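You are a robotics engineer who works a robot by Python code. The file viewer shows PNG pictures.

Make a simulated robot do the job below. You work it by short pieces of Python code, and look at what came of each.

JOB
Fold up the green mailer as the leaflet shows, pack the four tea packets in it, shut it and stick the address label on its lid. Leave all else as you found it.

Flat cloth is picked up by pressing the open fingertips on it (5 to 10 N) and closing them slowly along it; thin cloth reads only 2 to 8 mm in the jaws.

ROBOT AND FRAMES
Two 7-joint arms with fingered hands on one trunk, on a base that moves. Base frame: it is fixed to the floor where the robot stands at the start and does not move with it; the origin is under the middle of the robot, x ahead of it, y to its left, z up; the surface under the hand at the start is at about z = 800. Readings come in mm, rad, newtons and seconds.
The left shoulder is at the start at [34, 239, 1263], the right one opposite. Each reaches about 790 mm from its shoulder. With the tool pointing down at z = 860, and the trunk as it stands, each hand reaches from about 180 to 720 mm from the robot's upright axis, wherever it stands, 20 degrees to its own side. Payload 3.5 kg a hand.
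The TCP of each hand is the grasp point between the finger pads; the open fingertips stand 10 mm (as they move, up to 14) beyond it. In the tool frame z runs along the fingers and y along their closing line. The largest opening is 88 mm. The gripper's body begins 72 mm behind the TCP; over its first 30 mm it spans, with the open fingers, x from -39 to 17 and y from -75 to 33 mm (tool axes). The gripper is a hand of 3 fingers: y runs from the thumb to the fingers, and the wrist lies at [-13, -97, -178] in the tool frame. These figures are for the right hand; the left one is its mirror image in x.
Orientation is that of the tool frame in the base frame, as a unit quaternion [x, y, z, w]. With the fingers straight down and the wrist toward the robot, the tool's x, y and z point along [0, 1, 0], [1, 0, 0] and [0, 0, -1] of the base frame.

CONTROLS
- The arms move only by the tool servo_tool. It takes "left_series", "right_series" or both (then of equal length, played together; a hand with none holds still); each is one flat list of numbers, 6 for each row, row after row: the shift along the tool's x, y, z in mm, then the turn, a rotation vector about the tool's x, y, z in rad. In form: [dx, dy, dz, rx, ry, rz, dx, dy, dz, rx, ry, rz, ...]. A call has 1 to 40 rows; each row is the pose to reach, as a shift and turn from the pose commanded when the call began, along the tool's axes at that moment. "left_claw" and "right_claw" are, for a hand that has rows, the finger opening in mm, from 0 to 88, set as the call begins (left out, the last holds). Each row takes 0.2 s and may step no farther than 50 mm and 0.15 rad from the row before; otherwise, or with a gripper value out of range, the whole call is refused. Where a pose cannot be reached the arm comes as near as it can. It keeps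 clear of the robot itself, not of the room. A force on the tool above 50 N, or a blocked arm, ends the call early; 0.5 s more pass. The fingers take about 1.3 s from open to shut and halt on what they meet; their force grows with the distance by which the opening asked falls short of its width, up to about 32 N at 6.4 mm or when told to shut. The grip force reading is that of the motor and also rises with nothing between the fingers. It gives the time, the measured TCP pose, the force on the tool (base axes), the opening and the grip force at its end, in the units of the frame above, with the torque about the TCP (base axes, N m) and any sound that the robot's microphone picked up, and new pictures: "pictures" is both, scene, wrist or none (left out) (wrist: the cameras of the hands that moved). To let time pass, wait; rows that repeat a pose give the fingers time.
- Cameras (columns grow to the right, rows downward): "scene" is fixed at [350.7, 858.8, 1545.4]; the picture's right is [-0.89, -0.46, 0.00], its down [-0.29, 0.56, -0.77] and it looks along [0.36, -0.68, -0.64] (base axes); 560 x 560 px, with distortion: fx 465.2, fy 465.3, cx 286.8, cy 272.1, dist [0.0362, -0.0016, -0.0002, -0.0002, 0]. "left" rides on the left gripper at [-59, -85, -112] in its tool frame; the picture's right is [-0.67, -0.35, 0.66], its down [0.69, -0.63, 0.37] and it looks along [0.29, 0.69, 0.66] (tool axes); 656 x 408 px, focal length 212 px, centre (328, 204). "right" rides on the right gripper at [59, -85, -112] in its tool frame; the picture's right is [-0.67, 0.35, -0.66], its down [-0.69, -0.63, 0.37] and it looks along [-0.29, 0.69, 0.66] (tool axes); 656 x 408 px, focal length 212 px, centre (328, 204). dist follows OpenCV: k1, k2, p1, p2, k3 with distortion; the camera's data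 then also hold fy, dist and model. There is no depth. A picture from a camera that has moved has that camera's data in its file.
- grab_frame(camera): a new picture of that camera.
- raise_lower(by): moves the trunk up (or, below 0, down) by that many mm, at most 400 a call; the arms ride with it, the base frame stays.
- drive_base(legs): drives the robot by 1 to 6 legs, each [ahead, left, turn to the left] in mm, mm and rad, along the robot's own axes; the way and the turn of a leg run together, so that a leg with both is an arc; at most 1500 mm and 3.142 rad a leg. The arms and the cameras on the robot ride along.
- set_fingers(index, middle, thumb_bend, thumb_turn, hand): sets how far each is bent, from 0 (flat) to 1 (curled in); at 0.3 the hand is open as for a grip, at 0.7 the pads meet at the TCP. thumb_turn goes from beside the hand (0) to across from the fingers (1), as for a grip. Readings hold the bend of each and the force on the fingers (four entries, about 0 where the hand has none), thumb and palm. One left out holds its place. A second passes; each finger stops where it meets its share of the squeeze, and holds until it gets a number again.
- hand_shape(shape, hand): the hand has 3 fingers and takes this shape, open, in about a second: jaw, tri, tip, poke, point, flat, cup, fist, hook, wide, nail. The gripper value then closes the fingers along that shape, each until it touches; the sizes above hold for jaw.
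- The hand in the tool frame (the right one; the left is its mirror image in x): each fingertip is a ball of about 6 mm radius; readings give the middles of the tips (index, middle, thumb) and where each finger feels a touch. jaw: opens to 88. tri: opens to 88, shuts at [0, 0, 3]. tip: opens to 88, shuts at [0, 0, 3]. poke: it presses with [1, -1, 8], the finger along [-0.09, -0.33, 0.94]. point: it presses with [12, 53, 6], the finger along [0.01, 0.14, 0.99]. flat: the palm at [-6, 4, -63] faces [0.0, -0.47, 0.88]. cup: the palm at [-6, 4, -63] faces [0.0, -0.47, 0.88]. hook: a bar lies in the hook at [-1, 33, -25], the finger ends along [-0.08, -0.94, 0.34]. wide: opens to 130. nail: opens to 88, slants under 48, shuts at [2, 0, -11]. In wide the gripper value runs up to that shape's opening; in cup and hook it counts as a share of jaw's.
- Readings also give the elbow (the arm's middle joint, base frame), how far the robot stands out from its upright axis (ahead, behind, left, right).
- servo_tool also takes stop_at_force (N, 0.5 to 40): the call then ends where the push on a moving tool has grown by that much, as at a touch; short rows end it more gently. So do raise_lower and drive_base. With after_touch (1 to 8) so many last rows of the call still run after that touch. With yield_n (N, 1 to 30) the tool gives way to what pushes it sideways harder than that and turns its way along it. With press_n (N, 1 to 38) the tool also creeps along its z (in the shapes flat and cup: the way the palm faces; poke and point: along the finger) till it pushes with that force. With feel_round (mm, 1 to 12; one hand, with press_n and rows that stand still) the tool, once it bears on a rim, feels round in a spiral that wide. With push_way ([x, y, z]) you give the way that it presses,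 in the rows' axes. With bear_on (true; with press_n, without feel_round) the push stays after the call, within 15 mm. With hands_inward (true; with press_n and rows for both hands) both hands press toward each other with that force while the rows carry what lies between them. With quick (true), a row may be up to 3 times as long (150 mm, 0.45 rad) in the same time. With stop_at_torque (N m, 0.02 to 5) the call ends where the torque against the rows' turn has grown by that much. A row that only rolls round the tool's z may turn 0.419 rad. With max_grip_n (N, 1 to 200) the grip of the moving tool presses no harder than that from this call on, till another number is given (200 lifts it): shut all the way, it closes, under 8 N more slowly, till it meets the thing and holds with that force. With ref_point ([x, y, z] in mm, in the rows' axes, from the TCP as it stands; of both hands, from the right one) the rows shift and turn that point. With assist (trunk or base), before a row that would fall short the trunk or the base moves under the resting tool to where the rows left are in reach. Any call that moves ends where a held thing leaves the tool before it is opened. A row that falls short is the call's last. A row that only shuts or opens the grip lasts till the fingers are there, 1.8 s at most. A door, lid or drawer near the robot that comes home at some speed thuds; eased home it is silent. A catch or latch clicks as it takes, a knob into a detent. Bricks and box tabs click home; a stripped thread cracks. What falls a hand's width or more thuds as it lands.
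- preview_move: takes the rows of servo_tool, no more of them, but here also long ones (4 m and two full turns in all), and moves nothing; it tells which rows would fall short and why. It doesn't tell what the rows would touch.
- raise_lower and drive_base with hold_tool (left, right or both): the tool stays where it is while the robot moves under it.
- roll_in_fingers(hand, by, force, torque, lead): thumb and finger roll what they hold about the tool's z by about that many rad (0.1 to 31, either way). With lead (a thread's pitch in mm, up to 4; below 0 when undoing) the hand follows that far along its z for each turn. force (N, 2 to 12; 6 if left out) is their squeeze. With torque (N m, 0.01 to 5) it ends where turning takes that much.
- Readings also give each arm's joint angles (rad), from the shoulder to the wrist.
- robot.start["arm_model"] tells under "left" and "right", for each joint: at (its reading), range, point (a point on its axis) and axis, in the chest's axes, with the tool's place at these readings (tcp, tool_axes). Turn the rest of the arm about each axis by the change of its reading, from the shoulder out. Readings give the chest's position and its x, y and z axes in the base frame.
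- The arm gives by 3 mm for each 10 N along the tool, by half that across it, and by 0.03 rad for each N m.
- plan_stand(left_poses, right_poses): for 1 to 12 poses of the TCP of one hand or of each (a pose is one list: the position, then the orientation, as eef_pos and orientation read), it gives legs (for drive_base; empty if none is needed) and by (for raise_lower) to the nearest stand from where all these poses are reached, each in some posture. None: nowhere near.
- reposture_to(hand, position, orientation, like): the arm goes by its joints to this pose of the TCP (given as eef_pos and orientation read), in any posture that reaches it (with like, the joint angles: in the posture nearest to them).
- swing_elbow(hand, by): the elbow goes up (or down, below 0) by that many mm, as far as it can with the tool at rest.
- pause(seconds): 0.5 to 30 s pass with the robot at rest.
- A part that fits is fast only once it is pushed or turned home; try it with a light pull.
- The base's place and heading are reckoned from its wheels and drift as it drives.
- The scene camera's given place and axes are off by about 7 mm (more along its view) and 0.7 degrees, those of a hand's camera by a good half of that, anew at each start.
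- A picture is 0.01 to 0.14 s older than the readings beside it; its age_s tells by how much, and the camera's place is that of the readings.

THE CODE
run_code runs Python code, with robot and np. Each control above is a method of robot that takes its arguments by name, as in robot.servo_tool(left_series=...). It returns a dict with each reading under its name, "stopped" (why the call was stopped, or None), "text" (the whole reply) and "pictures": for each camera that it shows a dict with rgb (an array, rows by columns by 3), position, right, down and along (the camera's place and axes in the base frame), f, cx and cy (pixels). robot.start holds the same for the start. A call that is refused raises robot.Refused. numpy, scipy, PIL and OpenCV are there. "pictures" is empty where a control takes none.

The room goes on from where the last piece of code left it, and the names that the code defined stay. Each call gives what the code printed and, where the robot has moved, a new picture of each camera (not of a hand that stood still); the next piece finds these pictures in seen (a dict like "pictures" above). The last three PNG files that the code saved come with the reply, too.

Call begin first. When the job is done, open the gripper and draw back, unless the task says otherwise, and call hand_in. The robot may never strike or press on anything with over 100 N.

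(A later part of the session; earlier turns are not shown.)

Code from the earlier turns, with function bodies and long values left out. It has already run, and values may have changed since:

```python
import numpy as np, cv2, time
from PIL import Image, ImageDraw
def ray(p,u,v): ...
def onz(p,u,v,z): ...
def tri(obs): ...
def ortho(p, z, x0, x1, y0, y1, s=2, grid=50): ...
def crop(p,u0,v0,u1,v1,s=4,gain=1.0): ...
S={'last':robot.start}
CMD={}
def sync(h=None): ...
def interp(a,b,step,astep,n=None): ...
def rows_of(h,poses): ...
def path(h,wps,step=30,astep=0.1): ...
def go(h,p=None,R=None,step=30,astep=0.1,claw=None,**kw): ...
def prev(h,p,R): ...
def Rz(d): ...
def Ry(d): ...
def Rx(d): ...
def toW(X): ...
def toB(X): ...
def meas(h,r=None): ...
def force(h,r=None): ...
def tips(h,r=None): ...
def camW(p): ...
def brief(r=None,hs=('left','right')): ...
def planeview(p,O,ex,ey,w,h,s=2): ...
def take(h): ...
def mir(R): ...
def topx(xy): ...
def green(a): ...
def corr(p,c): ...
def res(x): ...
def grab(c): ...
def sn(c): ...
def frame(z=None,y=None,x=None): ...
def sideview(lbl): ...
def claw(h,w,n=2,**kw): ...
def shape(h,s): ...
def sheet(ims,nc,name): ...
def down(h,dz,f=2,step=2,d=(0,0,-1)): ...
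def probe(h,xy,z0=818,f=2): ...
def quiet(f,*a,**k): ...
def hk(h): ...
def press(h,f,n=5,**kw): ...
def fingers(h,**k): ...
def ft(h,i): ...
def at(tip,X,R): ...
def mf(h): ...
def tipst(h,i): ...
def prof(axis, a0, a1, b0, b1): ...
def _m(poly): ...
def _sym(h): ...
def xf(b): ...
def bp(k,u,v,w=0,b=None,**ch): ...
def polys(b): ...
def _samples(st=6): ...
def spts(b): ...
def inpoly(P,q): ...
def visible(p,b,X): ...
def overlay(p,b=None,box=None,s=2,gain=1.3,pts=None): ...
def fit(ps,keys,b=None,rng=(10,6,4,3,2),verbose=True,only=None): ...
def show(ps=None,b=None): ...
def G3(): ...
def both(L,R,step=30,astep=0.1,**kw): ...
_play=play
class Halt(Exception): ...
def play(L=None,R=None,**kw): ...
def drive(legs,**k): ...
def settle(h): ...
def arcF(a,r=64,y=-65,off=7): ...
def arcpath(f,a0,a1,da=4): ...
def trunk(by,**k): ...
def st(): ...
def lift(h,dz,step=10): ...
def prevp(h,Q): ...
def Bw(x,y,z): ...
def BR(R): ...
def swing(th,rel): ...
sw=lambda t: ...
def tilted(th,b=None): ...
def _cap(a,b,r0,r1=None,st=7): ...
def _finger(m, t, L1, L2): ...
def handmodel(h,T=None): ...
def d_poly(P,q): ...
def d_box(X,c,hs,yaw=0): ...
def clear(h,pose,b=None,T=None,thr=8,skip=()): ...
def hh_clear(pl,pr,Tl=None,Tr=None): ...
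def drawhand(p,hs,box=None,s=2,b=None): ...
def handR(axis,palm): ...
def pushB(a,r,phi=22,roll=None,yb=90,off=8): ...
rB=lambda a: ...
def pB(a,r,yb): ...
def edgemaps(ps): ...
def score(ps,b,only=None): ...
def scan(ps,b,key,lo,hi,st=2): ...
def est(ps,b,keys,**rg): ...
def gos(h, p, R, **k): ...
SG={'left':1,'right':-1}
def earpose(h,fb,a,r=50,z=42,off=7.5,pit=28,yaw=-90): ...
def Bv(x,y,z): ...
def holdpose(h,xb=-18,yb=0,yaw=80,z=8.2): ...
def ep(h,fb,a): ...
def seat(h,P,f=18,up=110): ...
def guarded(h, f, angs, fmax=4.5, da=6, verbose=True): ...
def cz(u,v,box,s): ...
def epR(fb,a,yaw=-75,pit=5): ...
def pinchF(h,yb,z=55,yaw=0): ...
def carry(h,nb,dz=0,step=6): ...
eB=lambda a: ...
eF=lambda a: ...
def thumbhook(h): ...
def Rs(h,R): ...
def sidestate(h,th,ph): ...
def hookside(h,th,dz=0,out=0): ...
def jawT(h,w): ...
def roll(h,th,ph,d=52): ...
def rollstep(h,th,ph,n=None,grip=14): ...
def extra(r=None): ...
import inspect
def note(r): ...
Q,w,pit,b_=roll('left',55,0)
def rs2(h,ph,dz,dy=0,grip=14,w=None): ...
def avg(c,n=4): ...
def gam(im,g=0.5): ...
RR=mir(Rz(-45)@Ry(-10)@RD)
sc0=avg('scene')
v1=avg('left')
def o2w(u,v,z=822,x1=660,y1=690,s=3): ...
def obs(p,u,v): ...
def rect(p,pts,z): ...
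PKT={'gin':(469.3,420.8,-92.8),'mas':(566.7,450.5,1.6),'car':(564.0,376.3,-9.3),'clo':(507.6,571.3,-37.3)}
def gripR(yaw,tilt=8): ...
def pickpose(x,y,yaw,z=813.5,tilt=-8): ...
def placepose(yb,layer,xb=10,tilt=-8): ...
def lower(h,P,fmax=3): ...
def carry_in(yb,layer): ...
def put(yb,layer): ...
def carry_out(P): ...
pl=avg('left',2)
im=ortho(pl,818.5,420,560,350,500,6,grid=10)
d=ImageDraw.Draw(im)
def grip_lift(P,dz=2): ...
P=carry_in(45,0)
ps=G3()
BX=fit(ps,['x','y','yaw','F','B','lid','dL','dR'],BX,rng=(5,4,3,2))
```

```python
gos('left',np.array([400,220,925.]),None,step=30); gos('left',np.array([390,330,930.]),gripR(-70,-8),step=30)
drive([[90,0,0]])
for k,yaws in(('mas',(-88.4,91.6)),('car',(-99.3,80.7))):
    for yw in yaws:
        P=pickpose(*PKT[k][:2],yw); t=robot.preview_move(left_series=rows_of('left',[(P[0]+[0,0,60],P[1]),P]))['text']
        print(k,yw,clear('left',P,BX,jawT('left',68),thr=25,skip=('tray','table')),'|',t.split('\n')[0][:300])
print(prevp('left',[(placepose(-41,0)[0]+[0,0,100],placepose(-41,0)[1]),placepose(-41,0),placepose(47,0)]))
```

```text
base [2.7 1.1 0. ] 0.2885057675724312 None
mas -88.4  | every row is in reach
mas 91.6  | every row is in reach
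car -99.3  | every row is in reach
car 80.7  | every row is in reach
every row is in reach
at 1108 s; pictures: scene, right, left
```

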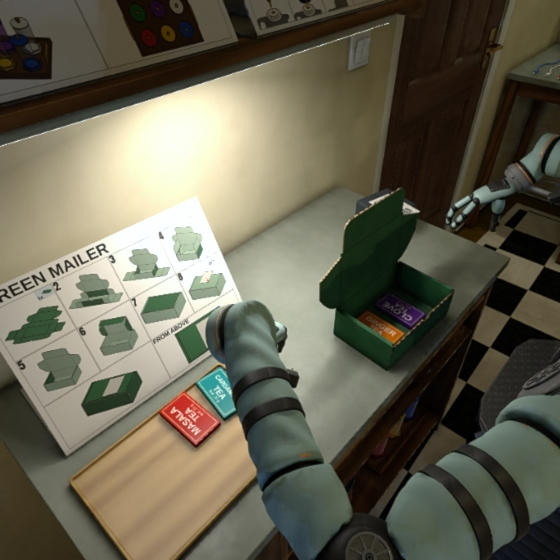

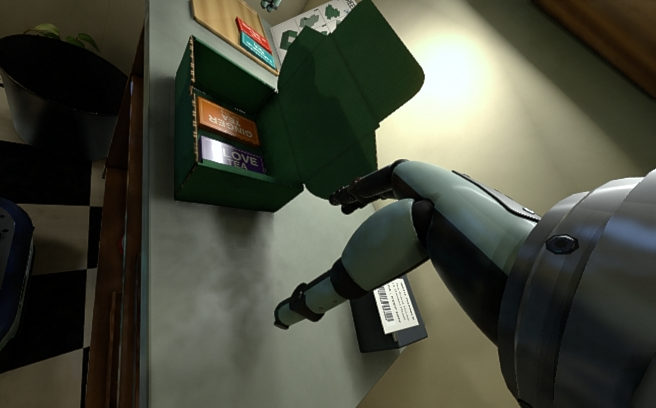

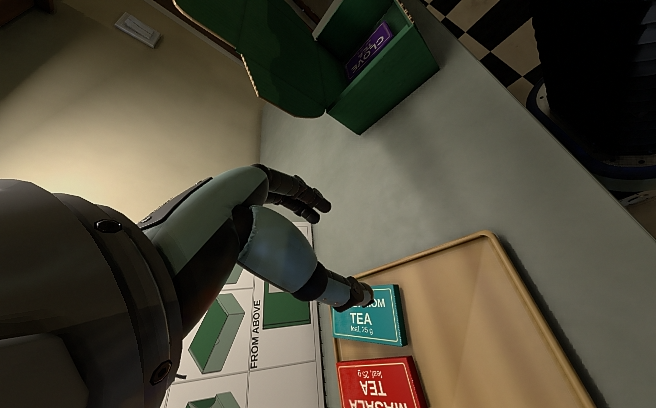

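```python
def hover(P,w,box):
    gos('left',P[0]+[0,0,60],P[1],step=30,claw=w,max_grip_n=10)
    gos('left',P[0]+[0,0,16],P[1],step=12); settle('left'); print(tips('left'),meas('left')[0]-P[0])
    pl=avg('left',2); x0,x1,y0,y1=box; im=ortho(pl,818.5,x0,x1,y0,y1,6,grid=10); d=ImageDraw.Draw(im)
    for t in tips('left'):
        u,v=(y1-t[1])*6,(x1-t[0])*6; d.ellipse([u-36,v-36,u+36,v+36],outline=(0,255,255))
    im.save('a.png')
P=pickpose(568,449.5,-88.4,z=813)
hover(P,66,(490,630,350,510))
```

```text
[[565.4 409.9 828. ]
 [579.8 409.8 829.1]
 [568.9 489.  829.7]] [ 2.5 -0.7 16.5]
at 1115 s; pictures: scene, left, a.png
```

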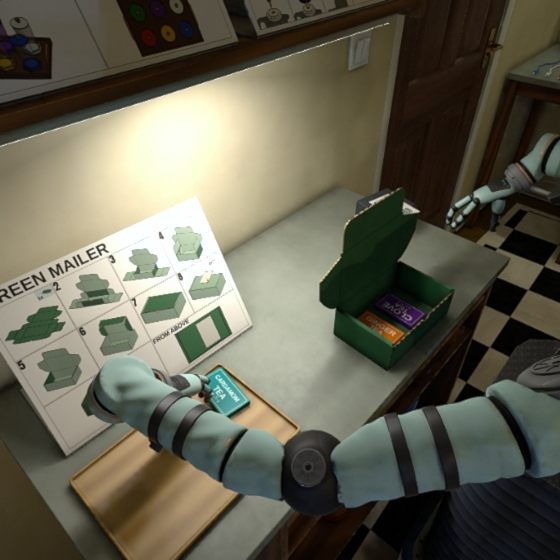

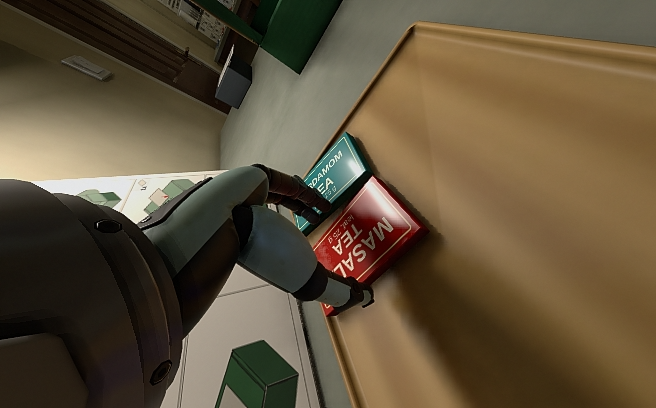

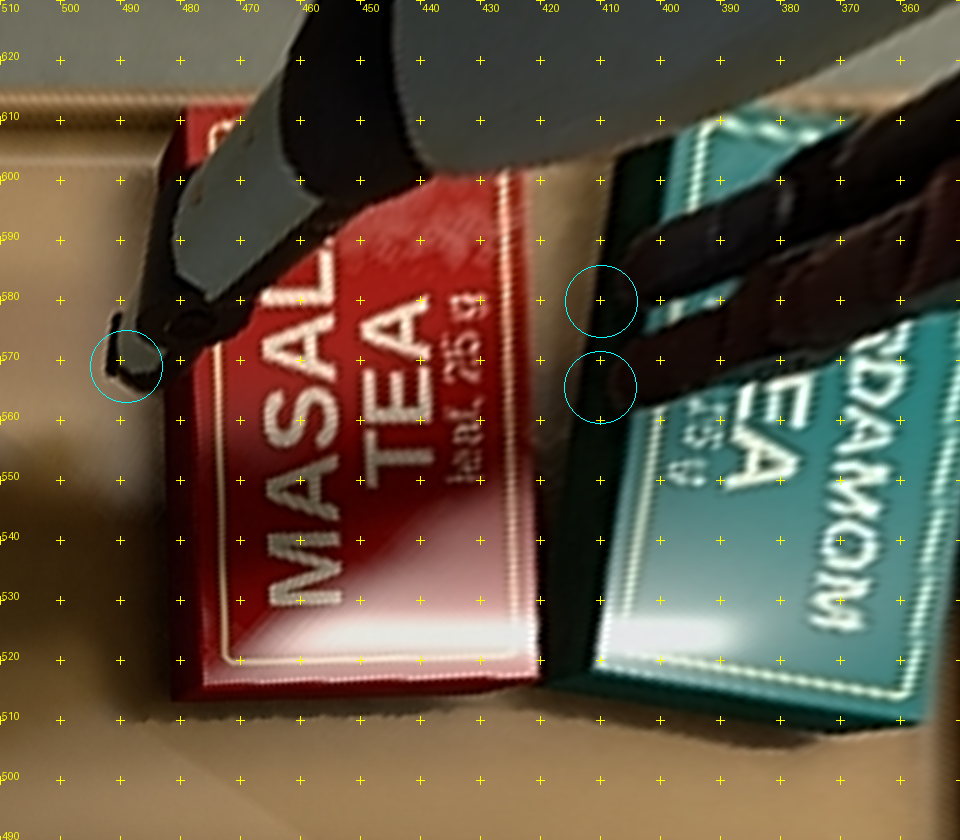

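```python
P=(P[0]+[-1.5,3,0.5],P[1])
ok=grip_lift(P)
```

```text
stopped: stopped in row 8 (left hand): the force on the tool changed by as much as was asked; the commanded pose now lies on the row's line, as far along as the tool got
stopped in row 8 (left hand): the force on the tool changed by as much as was asked; the commanded pose now lies on the row's line, as far along as the tool got [[563.2, 413.3, 810.0], [577.6, 413.2, 811.1], [566.5, 492.4, 811.5]] [0.4 0.9 2.5] [2.2, 0.0, 0.0, 0.1, 0.1, 0.0]
52.8 9.8 [7.7, 4.1, 0.0, 0.0, 9.5, 0.0] [ 0.1 -0.7  1.8] [810.4 813.  810.9]
53.0 [6.0, 3.3, 0.0, 0.0, 9.2, 0.0] [-0.2 -0.2 -0.1]
at 1126 s; pictures: scene, left
```

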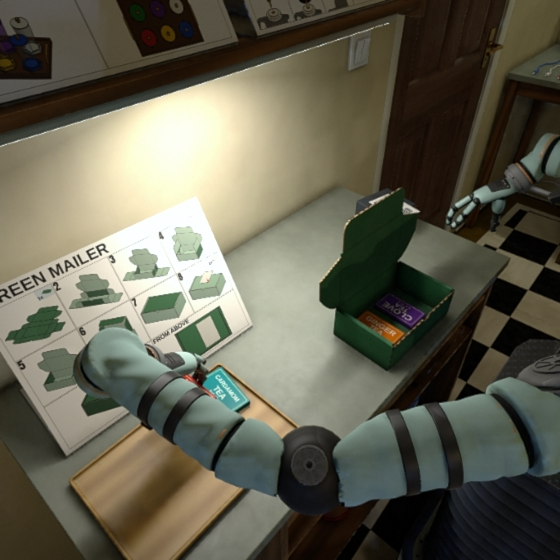

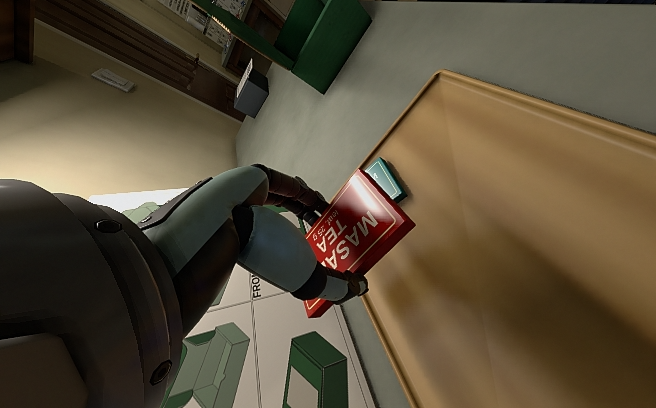

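```python
gos('right',np.array([350,-260,960.]),RR,step=30)
def carry_in(yb,layer):
    P=placepose(yb,layer); R=P[1]
    wp=[(np.array([450,370,915.]),R),(np.array([405,250,920.]),R),(np.array([410,P[0][1],915.]),R),(np.array([P[0][0]-3,P[0][1],905.]),R)]
    for q in path('left',wp,25):
        c=clear('left',q,BX,thr=10); d=hh_clear(q,CMD['right'])
        if c or d[0]<25: print(q[0],c,d)
    play(L=path('left',wp,22,0.09)); settle('left')
    return P
P=carry_in(-41,1)
ps=G3(); b=fit(ps[1:],['x','y','yaw'],BX,rng=(5,4,3,2)); b2=fit(ps[:1],['x','y','yaw'],BX,rng=(5,4,3,2))
pl=ps[2]; ortho(pl,814.5,340,520,-130,130,4,grid=20).save('a.png'); print(P[0])
```

```text
fit {'x': 427.8, 'y': -0.4, 'yaw': -2.5} n 760 {} med 0.47
fit {'x': 427.3, 'y': -0.5, 'yaw': -2.6} n 373 {} med 0.22
[434.3 -40.  822.4]
at 1138 s; pictures: scene, right, left, a.png
```

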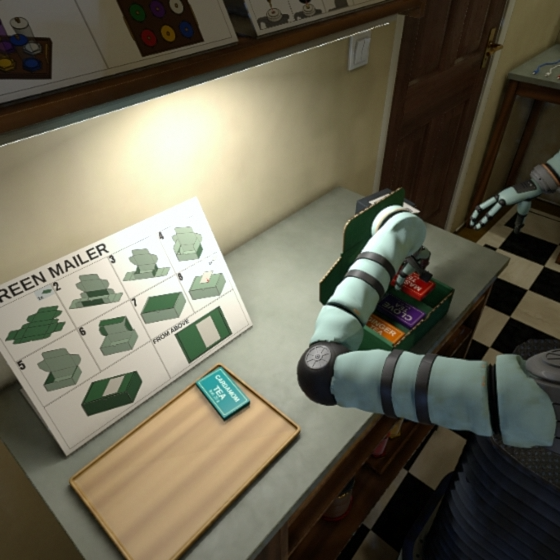

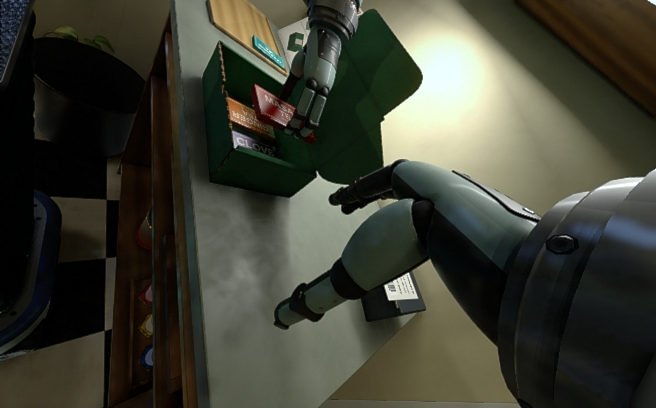

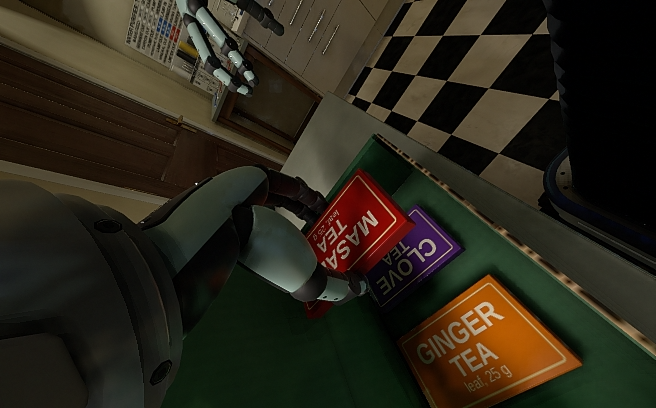

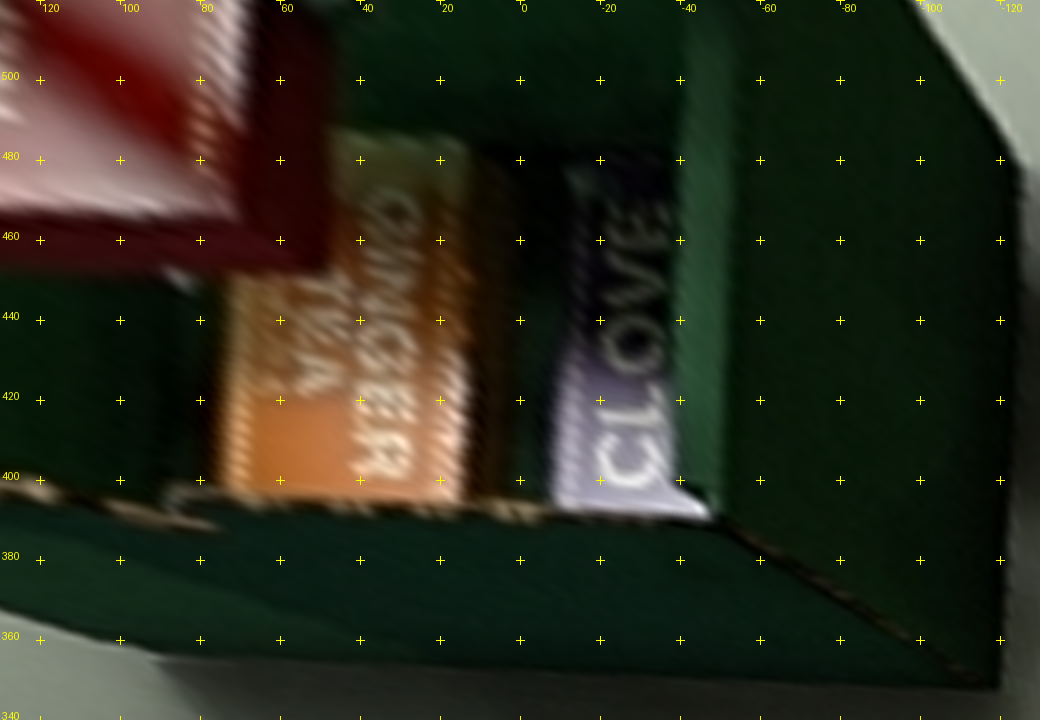

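```python
def put(yb,layer,xb=10):
    P=placepose(yb,layer,xb); P=(P[0]+[0,0,1.5],P[1])
    go('left',P[0]+[0,0,12],P[1],step=10); print(mf('left'))
    r=down('left',16,1.5,1.2); print(bool(r['stopped']),meas('left')[0]-P[0],mf('left'),tips('left')[:,2])
    claw('left',65,n=3); print(mf('left'),S['last']['left_finger forces'])
    sync('left'); gos('left',P[0]+[-1,0,30],P[1],step=8); gos('left',P[0]+[-14,0,95],P[1],step=15)
put(-40,1,12)
grab('left')
R=CMD['left'][1]
play(L=path('left',[(np.array([405,250,920.]),R),(np.array([450,370,915.]),R)],30))
P=pickpose(545,379,-99.3,z=814)
gos('left',P[0]+[0,0,60],P[1],step=30,claw=66)
gos('left',P[0]+[0,0,28],P[1],step=15); settle('left')
pl=avg('left',2); box=(490,630,300,450); x0,x1,y0,y1=box; im=ortho(pl,818,x0,x1,y0,y1,6,grid=10); d=ImageDraw.Draw(im)
for t in tips('left'):
    u,v=(y1-t[1])*6,(x1-t[0])*6; d.ellipse([u-36,v-36,u+36,v+36],outline=(0,255,255))
im.save('a.png'); ortho(sc0,818,x0,x1,y0,y1,6,grid=10).save('b.png'); ortho(v1,818,x0,x1,y0,y1,6,grid=10).save('c.png')
```

```text
[ 0.   0.1 -0.1]
  stopped: stopped in row 11 (left hand): the force on the tool changed by as much as was asked; the commanded pose now lies on the row's line, as far along as the tool got
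True [-2.2  0.1  2.2] [-0.4 -0.  -0.2] [822.8 823.1 823.6]
[-0.2 -0.1 -0.2] [0.0, 0.1, 0.0, 0.0, 0.0, 0.0]
at 1158 s; pictures: scene, left, a.png, b.png, c.png
```

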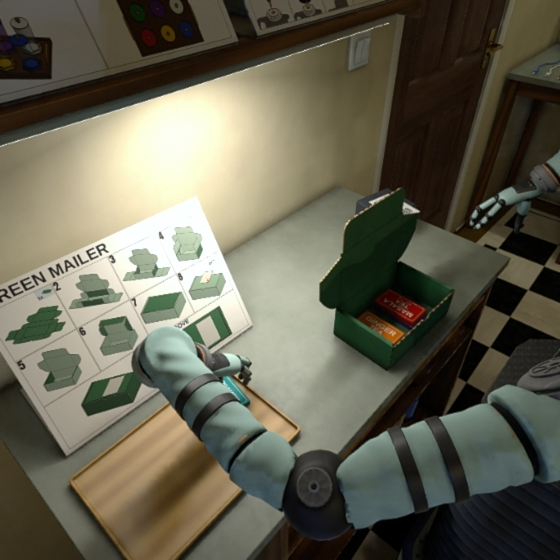

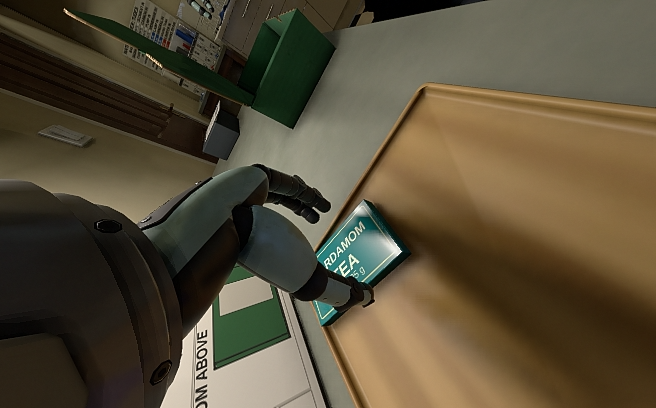

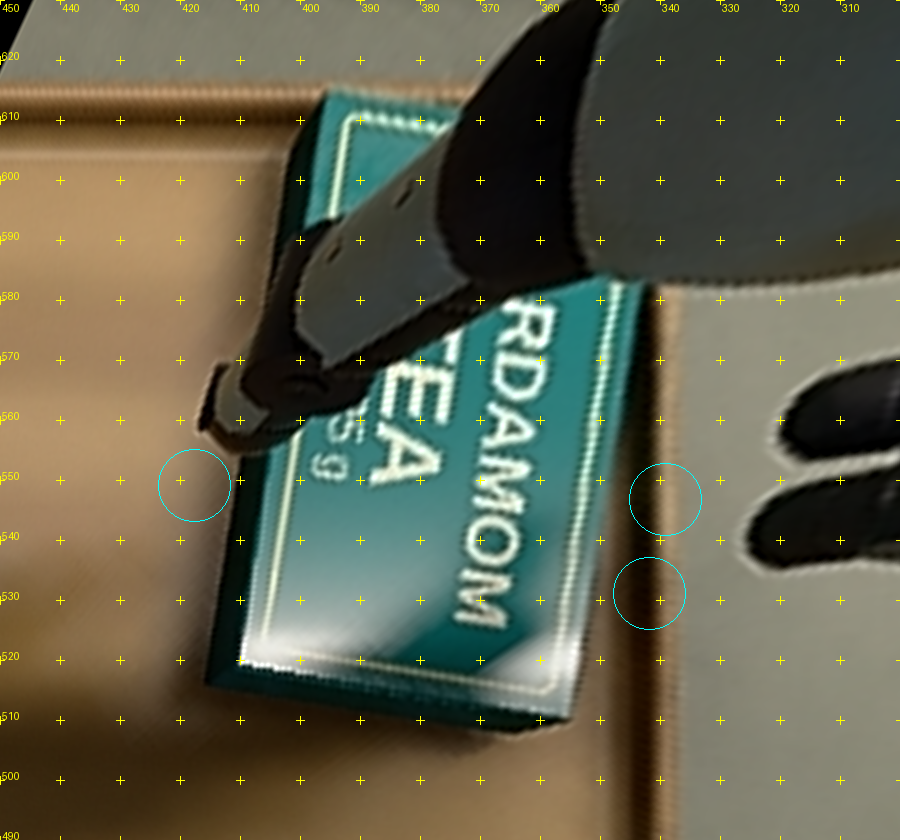

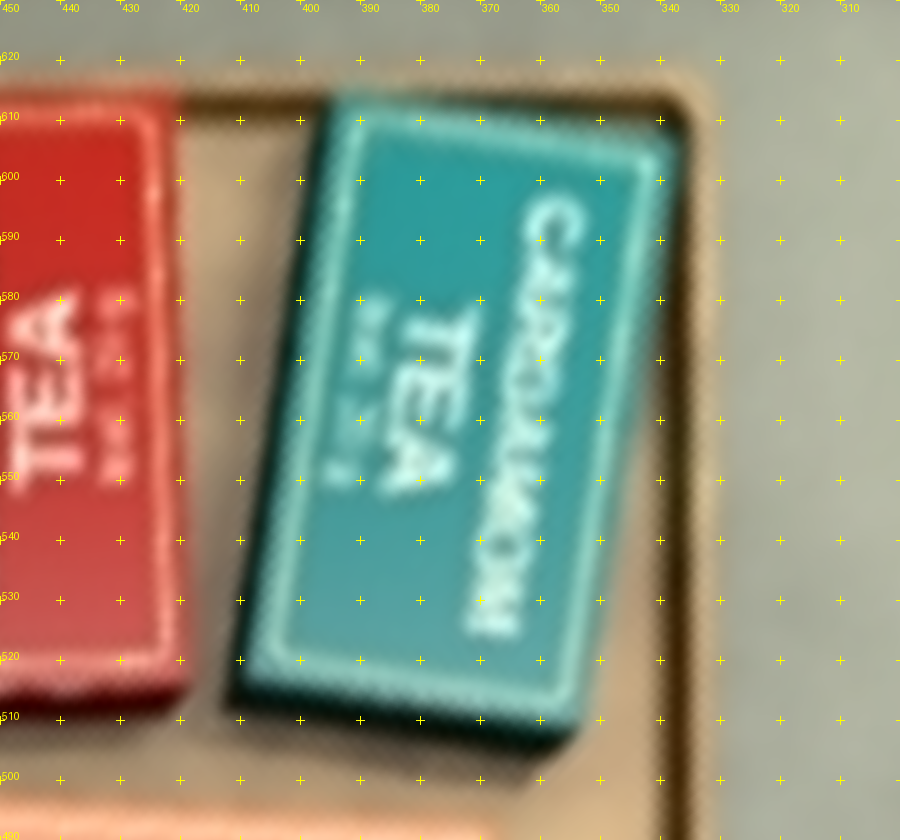

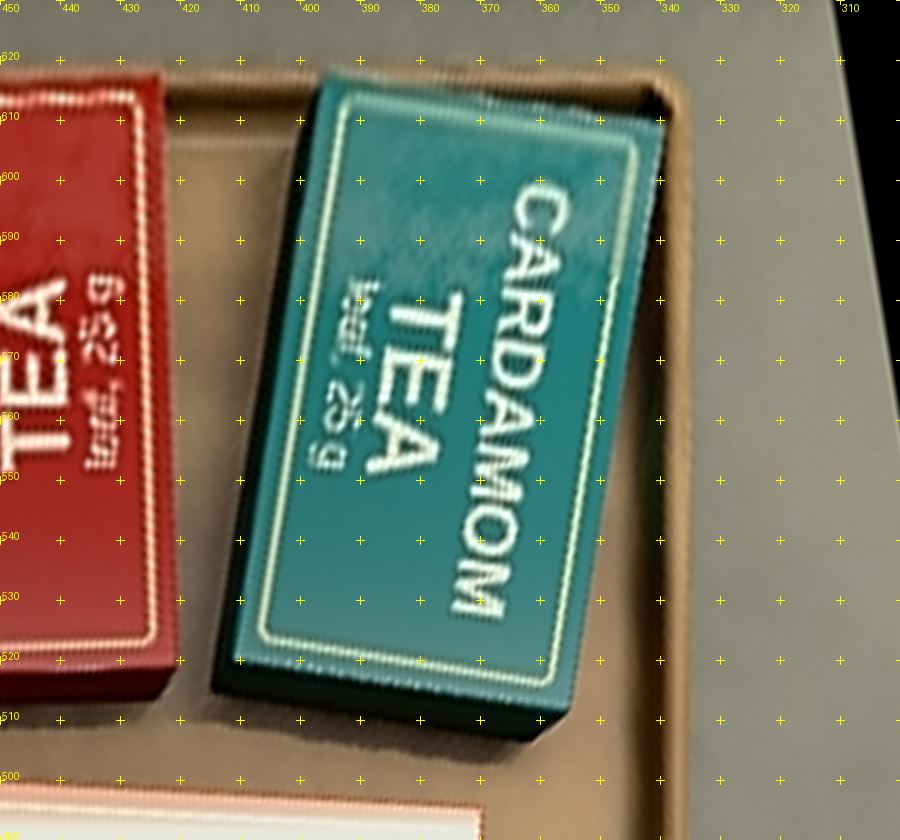

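```python
R=gripR(-96,-8); T=np.array(S['last']['left_fingertips'])
P=at(T[1],np.array([530.0,345.6,814.5]),R)
gos('left',P[0]+[0,0,13],P[1],step=10); settle('left'); e=tips('left')[1]-[530,345.6,827.5]; print(tips('left'),e)
P=(P[0]-[e[0],e[1],0],P[1]); gos('left',P[0]+[0,0,11],P[1],step=10)
r=play(L=path('left',[P],1.5),stop_at_force=2); print(bool(r['stopped']),tips('left').round(1).tolist(),mf('left'),S['last']['left_finger forces'])
```

```text
[[514.6 347.5 826.4]
 [530.3 345.8 828.3]
 [528.1 424.1 827.3]] [0.3 0.2 0.8]
False [[514.8, 346.2, 813.1], [530.5, 344.5, 815.0], [528.3, 422.8, 814.0]] [-0.3 -0.2  0.2] [0.0, 0.1, 0.0, 0.0, 0.1, 0.0]
at 1165 s; pictures: scene, left
```

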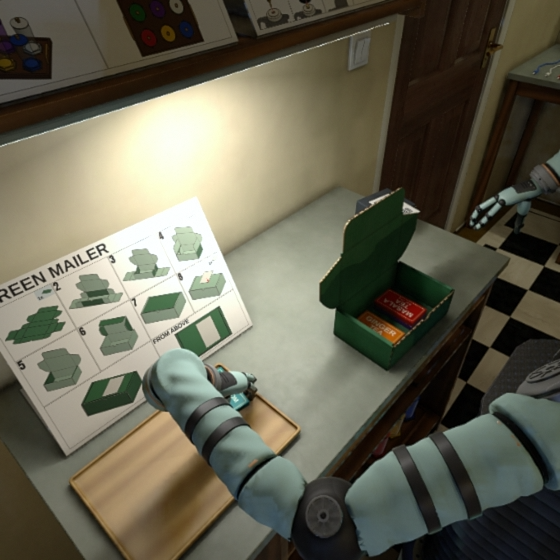

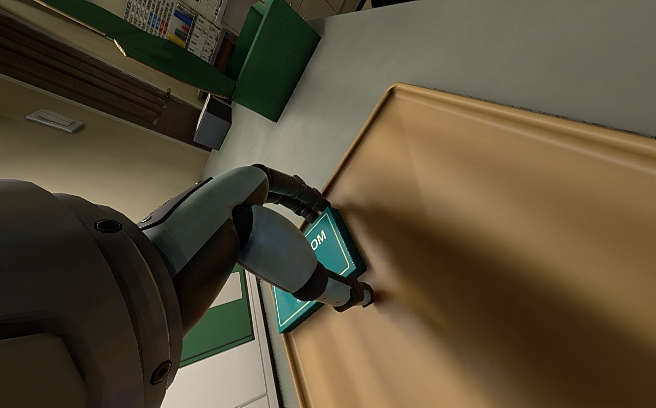

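```python
r=claw('left',40,n=3,max_grip_n=6); print(r['left_gripper_width'],r['left_finger forces'],mf('left'))
p,R=CMD['left']
go('left',p+[-12,6,0.5],None,step=3); print(mf('left'),S['last']['left_finger forces'])
go('left',p+[-40,30,0.5],Rz(6)@R,step=4,astep=0.02); print(mf('left'),S['last']['left_finger forces'])
claw('left',74,n=3); sync('left')
gos('left',CMD['left'][0]+[0,0,22],None,step=8); settle('left')
pl=avg('left',2); box=(450,600,330,480); x0,x1,y0,y1=box; im=ortho(pl,818,x0,x1,y0,y1,6,grid=10); im.save('a.png'); print(tips('left'))
```

```text
54.5 [3.3, 2.4, 0.1, 0.0, 5.5, 0.0] [-0.1 -0.4  0.2]
[-0.1  0.1 -0.1] [3.1, 2.3, 0.0, 0.0, 5.5, 0.0]
[0.  0.3 0. ] [3.8, 1.9, 0.0, 0.1, 5.7, 0.1]
[[479.1 373.5 834.1]
 [492.8 374.4 836.3]
 [483.2 460.2 835.1]]
at 1178 s; pictures: scene, left, a.png
```

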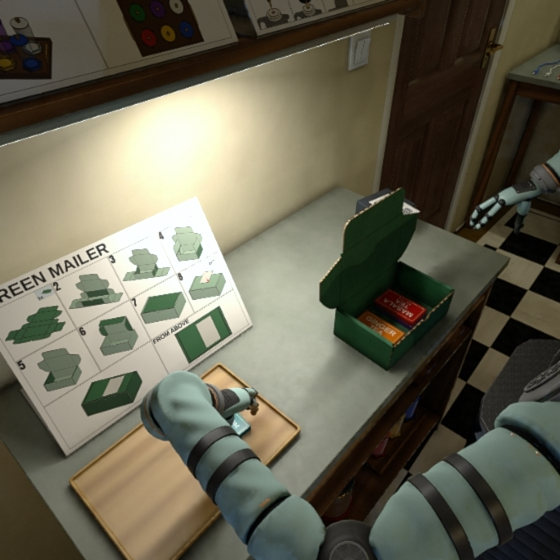

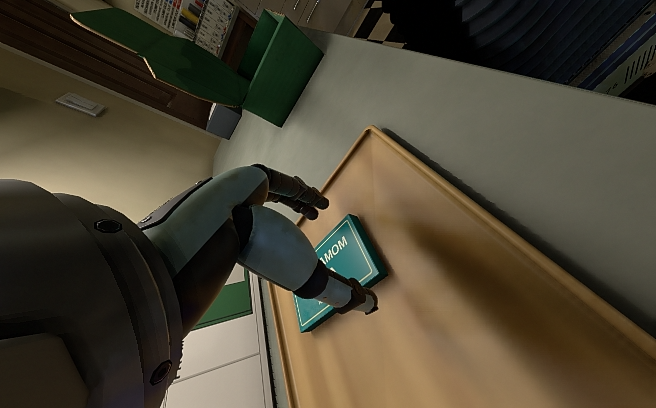

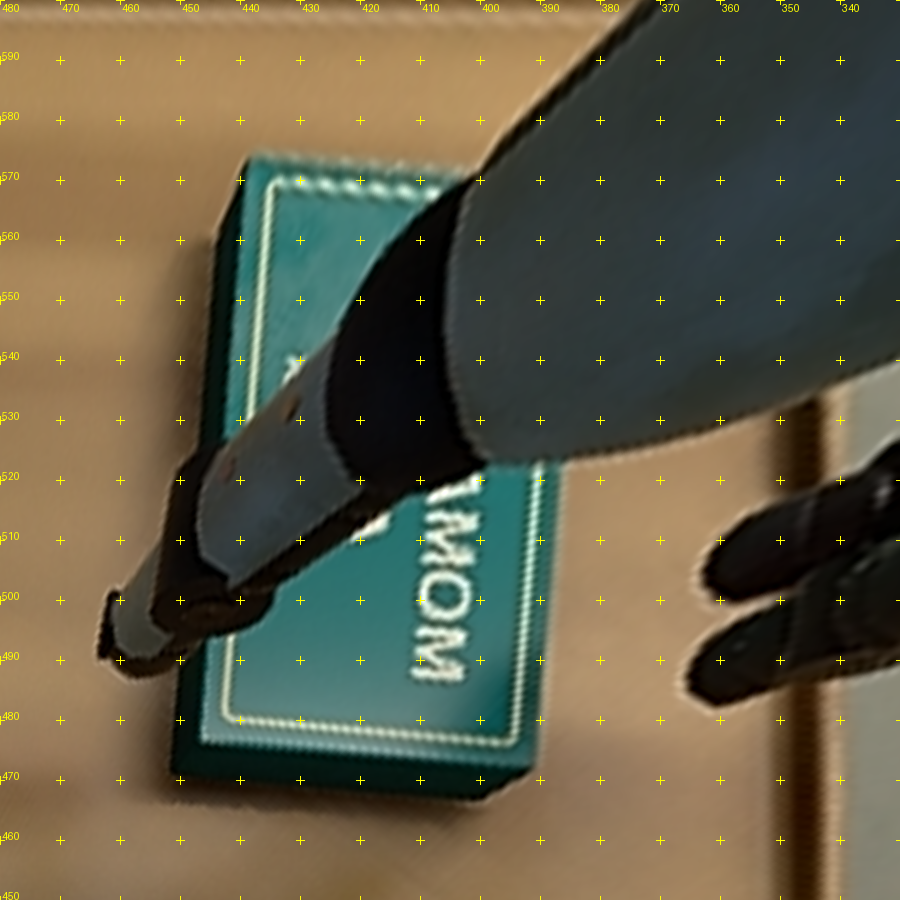

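```python
P=pickpose(522.5,414.8,-94.7,z=814.5)
gos('left',P[0]+[0,0,18],P[1],step=12); settle('left')
if grip_lift(P):
    P=carry_in(45,1)
    put(45,1,11)
    ps=G3(); BX=fit(ps,['x','y','yaw','F','B','lid','dL','dR'],BX,rng=(5,4,3,2))
    ortho(ps[1],826.5,340,520,-130,130,4,grid=20).save('a.png')
```

```text
None [[516.9, 372.9, 812.8], [530.6, 372.7, 815.1], [528.0, 458.9, 814.2]] [ 0.  -0.4  0.1] [0.0, 0.0, 0.0, 0.1, 0.1, 0.1]
54.0 9.8 [5.6, 3.4, 0.0, 0.0, 8.9, 0.0] [-0.1  0.3 -0.1] [813.9 815.9 814.8]
53.4 [5.5, 3.3, 0.1, 0.0, 9.0, 0.0] [-0.1  0.  -0.1]
[ 0.4 -0.2 -0.4]
  stopped: stopped in row 10 (left hand): the force on the tool changed by as much as was asked; the commanded pose now lies on the row's line, as far along as the tool got
True [ 0.9 -0.7  2.9] [-0.   0.2  0.6] [822.9 825.3 823.6]
[-0.4  0.   0.2] [0.0, 0.1, 0.0, 0.0, 0.0, 0.0]
fit {'x': 427.2, 'y': 1.3, 'yaw': -2.8, 'F': 90.8, 'B': 87.0, 'lid': 0.7, 'dL': 4.4, 'dR': 0.3} n 1594 {'F': 199, 'B': 114, 'lid': 188, 'dL': 77, 'dR': 106} med 0.42
at 1208 s; pictures: scene, left, a.png
```

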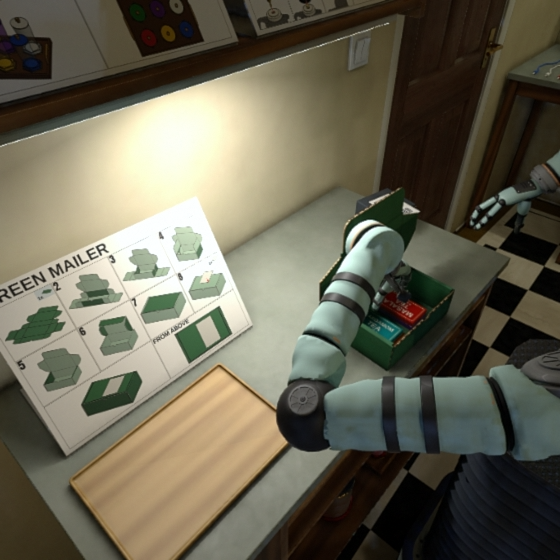

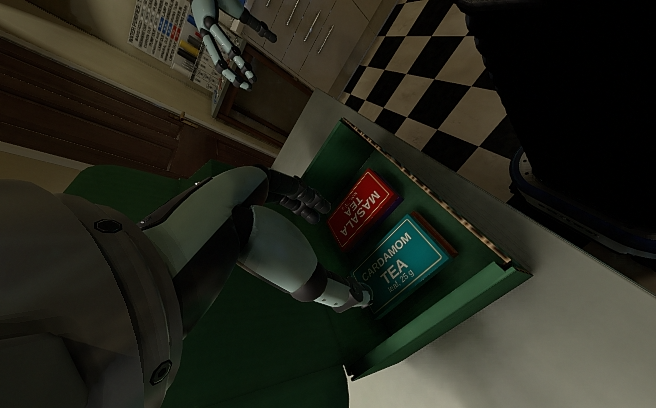

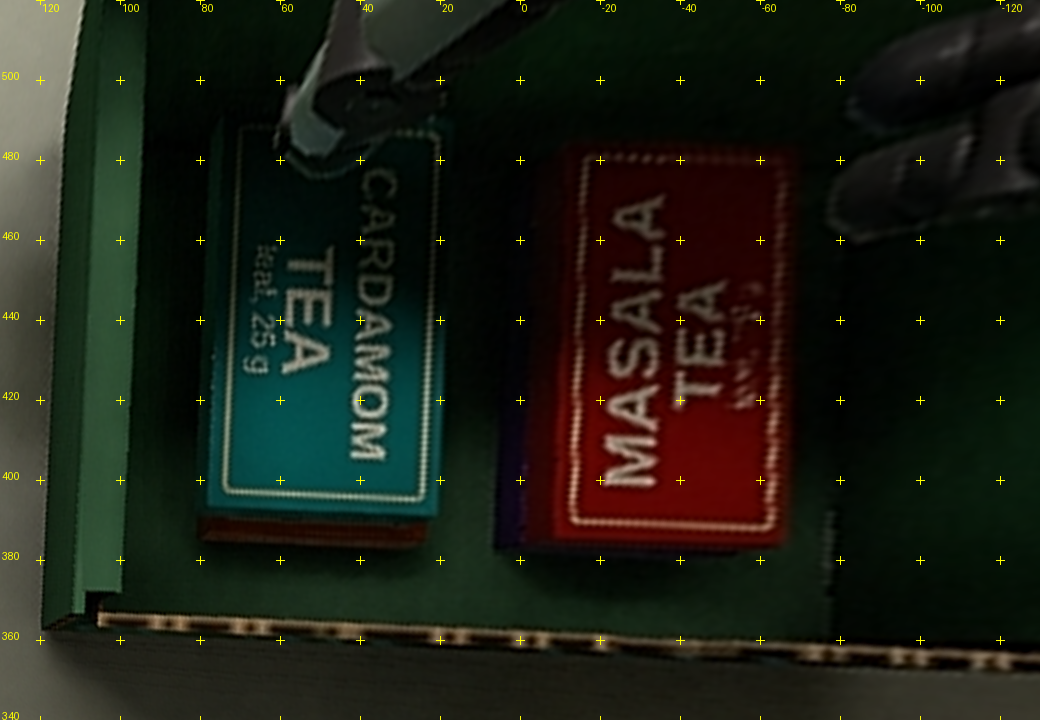

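```python
gos('left',np.array([400,250,940.]),None,step=30)
drive([[-80,0,0]])
ps=G3(); BX=fit(ps,['x','y','yaw','F','B','lid','dL','dR'],BX,rng=(5,4,3,2))
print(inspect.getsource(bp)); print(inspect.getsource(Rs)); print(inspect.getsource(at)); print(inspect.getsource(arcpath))
def dustb(h,al):
    e=min(max(al,0),6+0.22*al) if al>0 else 0
    return dict(BX,**{'lid':LID0+e*1.2*np.cos(np.radians(al))/1.62,'dL' if h=='left' else 'dR':al})
LID0=BX['lid']
def dustpose(h,al,r=49,u=203,tilt=20):
    s=SG[h]; k='dL' if h=='left' else 'dR'; b=dustb(h,al)
    X=bp(k,u,s*(101.5+r),-7.2,b=b)
    R=np.array([[0,0,-1.],[1,0,0],[0,-1,0]]).T; R=Rz(np.interp(al,[0,40,110],[0,0,25]))@Rx(tilt)@R
    T=jawT(h,88); return at((T[0]+T[1])/2,X,Rs(h,R))
H=pinchF('right',-22,48)
for al in(-15,0,20,45,70,90,105,120):
    Q=dustpose('left',al); print(al,Q[0],Q[1][:,2].round(2),clear('left',Q,dustb('left',al),jawT('left',88),thr=10),hh_clear(Q,H,jawT('left',88),jawT('right',2)))
Q=dustpose('left',-15)
print(prevp('left',[(Q[0]+[0,60,0],Q[1])]+[dustpose('left',a) for a in(-15,0,45,90,120)]))
```

```text
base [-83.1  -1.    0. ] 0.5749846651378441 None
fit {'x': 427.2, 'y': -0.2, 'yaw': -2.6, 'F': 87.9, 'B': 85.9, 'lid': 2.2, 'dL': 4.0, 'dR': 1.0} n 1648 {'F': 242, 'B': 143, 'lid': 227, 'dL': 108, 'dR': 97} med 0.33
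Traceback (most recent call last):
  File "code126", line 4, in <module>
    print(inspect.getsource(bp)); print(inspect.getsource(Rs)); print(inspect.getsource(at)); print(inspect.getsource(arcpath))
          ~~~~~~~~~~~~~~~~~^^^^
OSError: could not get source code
at 1214 s; pictures: scene, right, left
```

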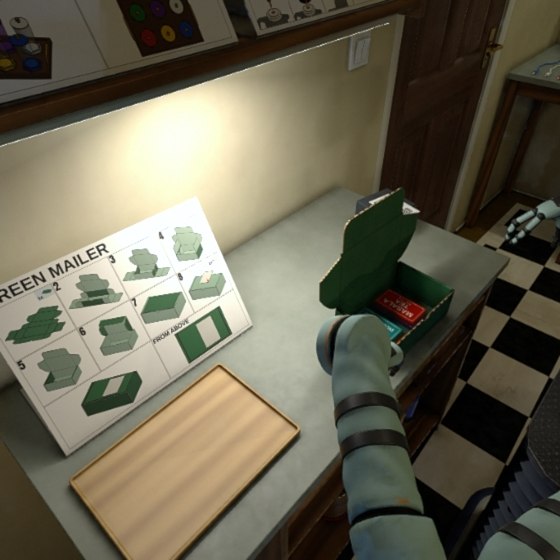

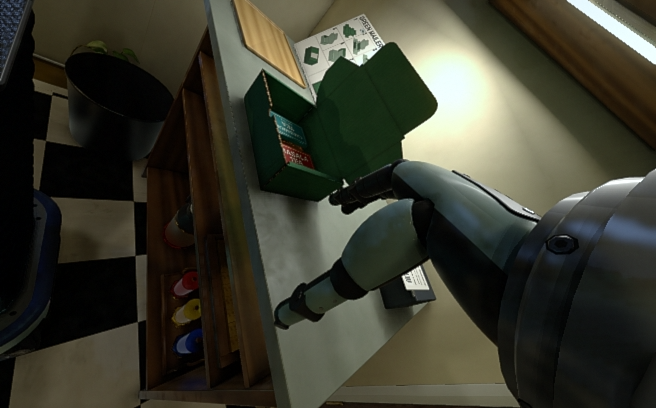

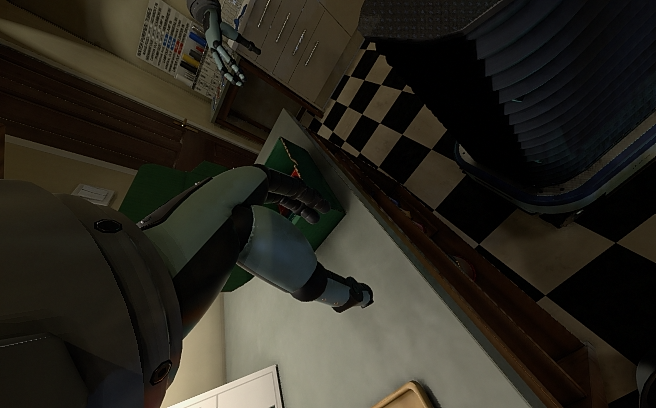

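```python
t=open('lib4.py').read(); print(t[:4200])
def dustb(h,al):
    e=min(max(al,0),6+0.22*al) if al>0 else 0
    return dict(BX,**{'lid':LID0+e*1.2*np.cos(np.radians(al))/1.62,'dL' if h=='left' else 'dR':al})
LID0=BX['lid']
def dustpose(h,al,r=49,u=203,tilt=20):
    s=SG[h]; k='dL' if h=='left' else 'dR'; b=dustb(h,al)
    X=bp(k,u,s*(101.5+r),-7.2,b=b)
    R=np.array([[0,0,-1.],[1,0,0],[0,-1,0]]).T; R=Rz(np.interp(al,[0,40,110],[0,0,25]))@Rx(tilt)@R
    T=jawT(h,88); return at((T[0]+T[1])/2,X,Rs(h,R))
H=pinchF('right',-22,48)
for al in(-15,0,20,45,70,90,105,120):
    Q=dustpose('left',al); print(al,Q[0],Q[1][:,2].round(2),clear('left',Q,dustb('left',al),jawT('left',88),thr=10),hh_clear(Q,H,jawT('left',88),jawT('right',2)))
Q=dustpose('left',-15)
print(prevp('left',[(Q[0]+[0,60,0],Q[1])]+[dustpose('left',a) for a in(-15,0,45,90,120)]))
```

```text
from scipy.optimize import least_squares
from scipy.ndimage import map_coordinates, gaussian_filter

        g=gaussian_filter((a[...,1]-a[...,0])/(a[...,1]+a[...,0]+8),0.7); gb=gaussian_filter((a[...,
-15 [480.3 146.3 937.2] [-0.  -0.9 -0.3] index/dL:-6 middletip/dL:0 indextip/dL:0 middle/dL:1 (155, 'thumbtip', 'index')
0 [468.  150.4 937.6] [-0.  -0.9 -0.3] index/dL:-4 indextip/dL:-0 middletip/dL:1 middle/dL:3 (156, 'thumbtip', 'index')
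20 [443.2 151.  936.7] [-0.  -0.9 -0.3] indextip/dL:-0 middletip/dL:1 index/dL:1 middle/dL:6 (141, 'thumbtip', 'cam')
45 [422.2 141.6 934.1] [-0.  -0.9 -0.3] indextip/dL:-1 middletip/dL:1 index/dL:3 middle/dL:8 (119, 'thumbtip', 'cam')
70 [410.6 118.2 935. ] [ 0.1 -0.9 -0.3] indextip/dL:-2 middletip/dL:2 index/dL:3 middle/dL:10 (93, 'thumbtip', 'cam')
90 [411.2  95.8 939.4] [ 0.2 -0.9 -0.3] indextip/dL:-2 middletip/dL:3 index/dL:4 middle/dL:10 (78, 'thumbtip', 'thenar')
105 [418.   78.2 943.7] [ 0.3 -0.9 -0.3] indextip/dL:-2 middletip/dL:2 index/dL:4 middle/dL:10 (58, 'thumbtip', 'palm')
120 [428.7  63.7 947.1] [ 0.4 -0.9 -0.3] indextip/dL:-1 middletip/dL:2 index/dL:5 middle/dL:9 (46, 'thumbtip', 'palm')
every row is in reach
at 1216 s; pictures: scene
```

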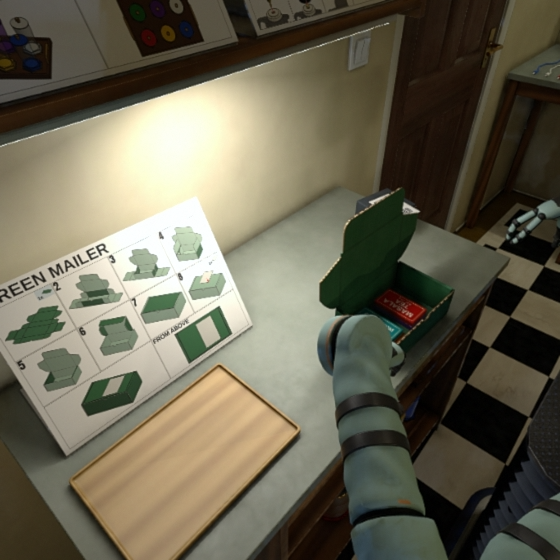

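```python
def dustpose(h,al,r=49,u=203,tilt=20):
    s=SG[h]; k='dL' if h=='left' else 'dR'; b=dustb(h,al)
    X=bp(k,u,s*(101.5+r),-7.2,b=b)
    R=np.array([[0,0,-1.],[1,0,0],[0,-1,0]]).T; R=Rz(np.interp(al,[0,40,110],[-18,-5,25]))@Rx(tilt)@R
    T=jawT(h,88); return at((T[0]+T[1])/2,X,Rs(h,R))
def holdF(h,yb,yaw,f=12):
    H=pinchF(h,yb,48,yaw)
    for q in path(h,[(H[0]+[0,0,75],H[1])],20):
        c=clear(h,q,BX,thr=12)
        if c: print('path',c)
    gos(h,H[0]+[0,0,75],H[1],step=30,claw=30); settle(h)
    gos(h,H[0],H[1],step=12); print(mf(h))
    claw(h,0,n=3,max_grip_n=30); print(mf(h),S['last'][h+'_gripper_width'],S['last'][h+'_finger forces'])
    press(h,f,7); print(mf(h),meas(h)[0]-H[0],S['last'][h+'_finger forces'])
holdF('right',-22,4.5)
ps=G3(); BX=fit(ps,['x','y','yaw','F','B','lid','dL','dR'],BX,rng=(6,4,3,2)); LID0=BX['lid']
Q=dustpose('left',-15); A=(Q[0]+[0,55,0],Q[1])
for q in path('left',[(A[0]+[-20,50,10],A[1]),A,Q],15):
    c=clear('left',q,BX,jawT('left',88),thr=10)
    if c: print(q[0],c)
print(prevp('left',[A]+[dustpose('left',a) for a in(-15,0,45,90,120)]))
```

```text
>> ['right hand out of reach, approached as far as the arm can: row 2 (row 2: joint 1, 4 at its end (1 is at the shoulder); short by 20.0 mm and 0.052 rad)']
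  !! right off by 219.0 mm 0.659 rad
   >> ['right hand out of reach, approached as far as the arm can: row 1 (row 1: joint 1, 4 at its end (1 is at the shoulder); short by 24.0 mm and 0.07 rad)']
  !! right off by 215.2 mm 0.644 rad
  !! right off by 208.7 mm 0.644 rad
[-0.  -0.1 -0.3]
  !! right off by 208.8 mm 0.644 rad
[-0.4 -0.  -0.1] 0.0 [0.0, 0.0, 0.0, 0.0, 0.1, 0.1]
[-0.  -0.  -0.3] [ -56.7 -194.3   -0.4] [0.0, 0.0, 0.1, 0.0, 0.0, 0.0]
fit {'x': 426.1, 'y': -1.2, 'yaw': -2.4, 'F': 88.2, 'B': 85.0, 'lid': 3.1, 'dL': 3.6, 'dR': 2.5} n 1492 {'F': 236, 'B': 122, 'lid': 194, 'dL': 82, 'dR': 107} med 0.46
every row is in reach
at 1229 s; pictures: scene, right
```

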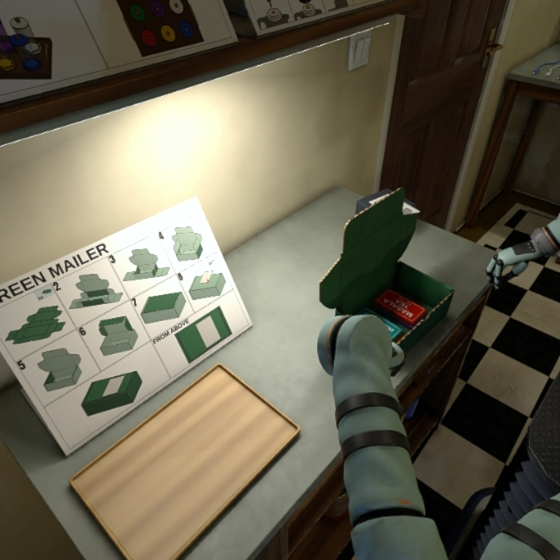

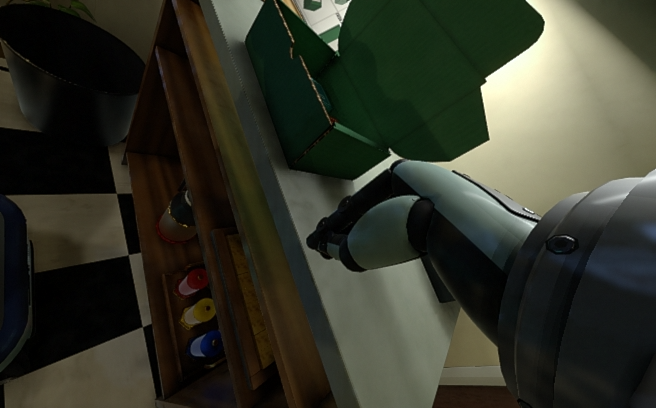

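```python
_play0=_play
def _play(L=None,R=None,**kw):
    r=_play0(L,R,**kw)
    if 'out of reach' in r['text']:
        sync(); raise Halt('out of reach')
    return r
sync(); r=S['last']
print(meas('right'),r['right_joint angles'],toW(r['right_elbow']),toW(r['chest position']),r['trunk travel left (down, up)'])
print(r['left_joint angles'],toW(r['left_elbow']))
H=pinchF('right',-22,48,4.5)
for Q in([(CMD['right'][0]+[0,0,70],CMD['right'][1]),(H[0]+[0,0,75],H[1])],[(CMD['right'][0]+[60,0,80],CMD['right'][1]),(H[0]+[0,0,75],H[1])]):
    print(prevp('right',Q))
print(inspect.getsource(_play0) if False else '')
```

```text
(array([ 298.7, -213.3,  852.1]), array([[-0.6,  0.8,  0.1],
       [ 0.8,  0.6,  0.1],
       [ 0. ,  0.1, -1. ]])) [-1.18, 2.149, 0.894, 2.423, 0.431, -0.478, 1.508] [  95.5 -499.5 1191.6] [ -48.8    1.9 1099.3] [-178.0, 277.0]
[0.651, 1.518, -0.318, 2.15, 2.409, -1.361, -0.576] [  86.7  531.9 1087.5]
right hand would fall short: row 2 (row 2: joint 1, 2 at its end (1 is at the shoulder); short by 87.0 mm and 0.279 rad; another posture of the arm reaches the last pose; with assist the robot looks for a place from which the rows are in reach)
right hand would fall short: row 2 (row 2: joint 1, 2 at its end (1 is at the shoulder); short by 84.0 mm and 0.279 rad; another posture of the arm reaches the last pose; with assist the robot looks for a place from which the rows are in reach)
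at 1229 s; pictures: scene
```

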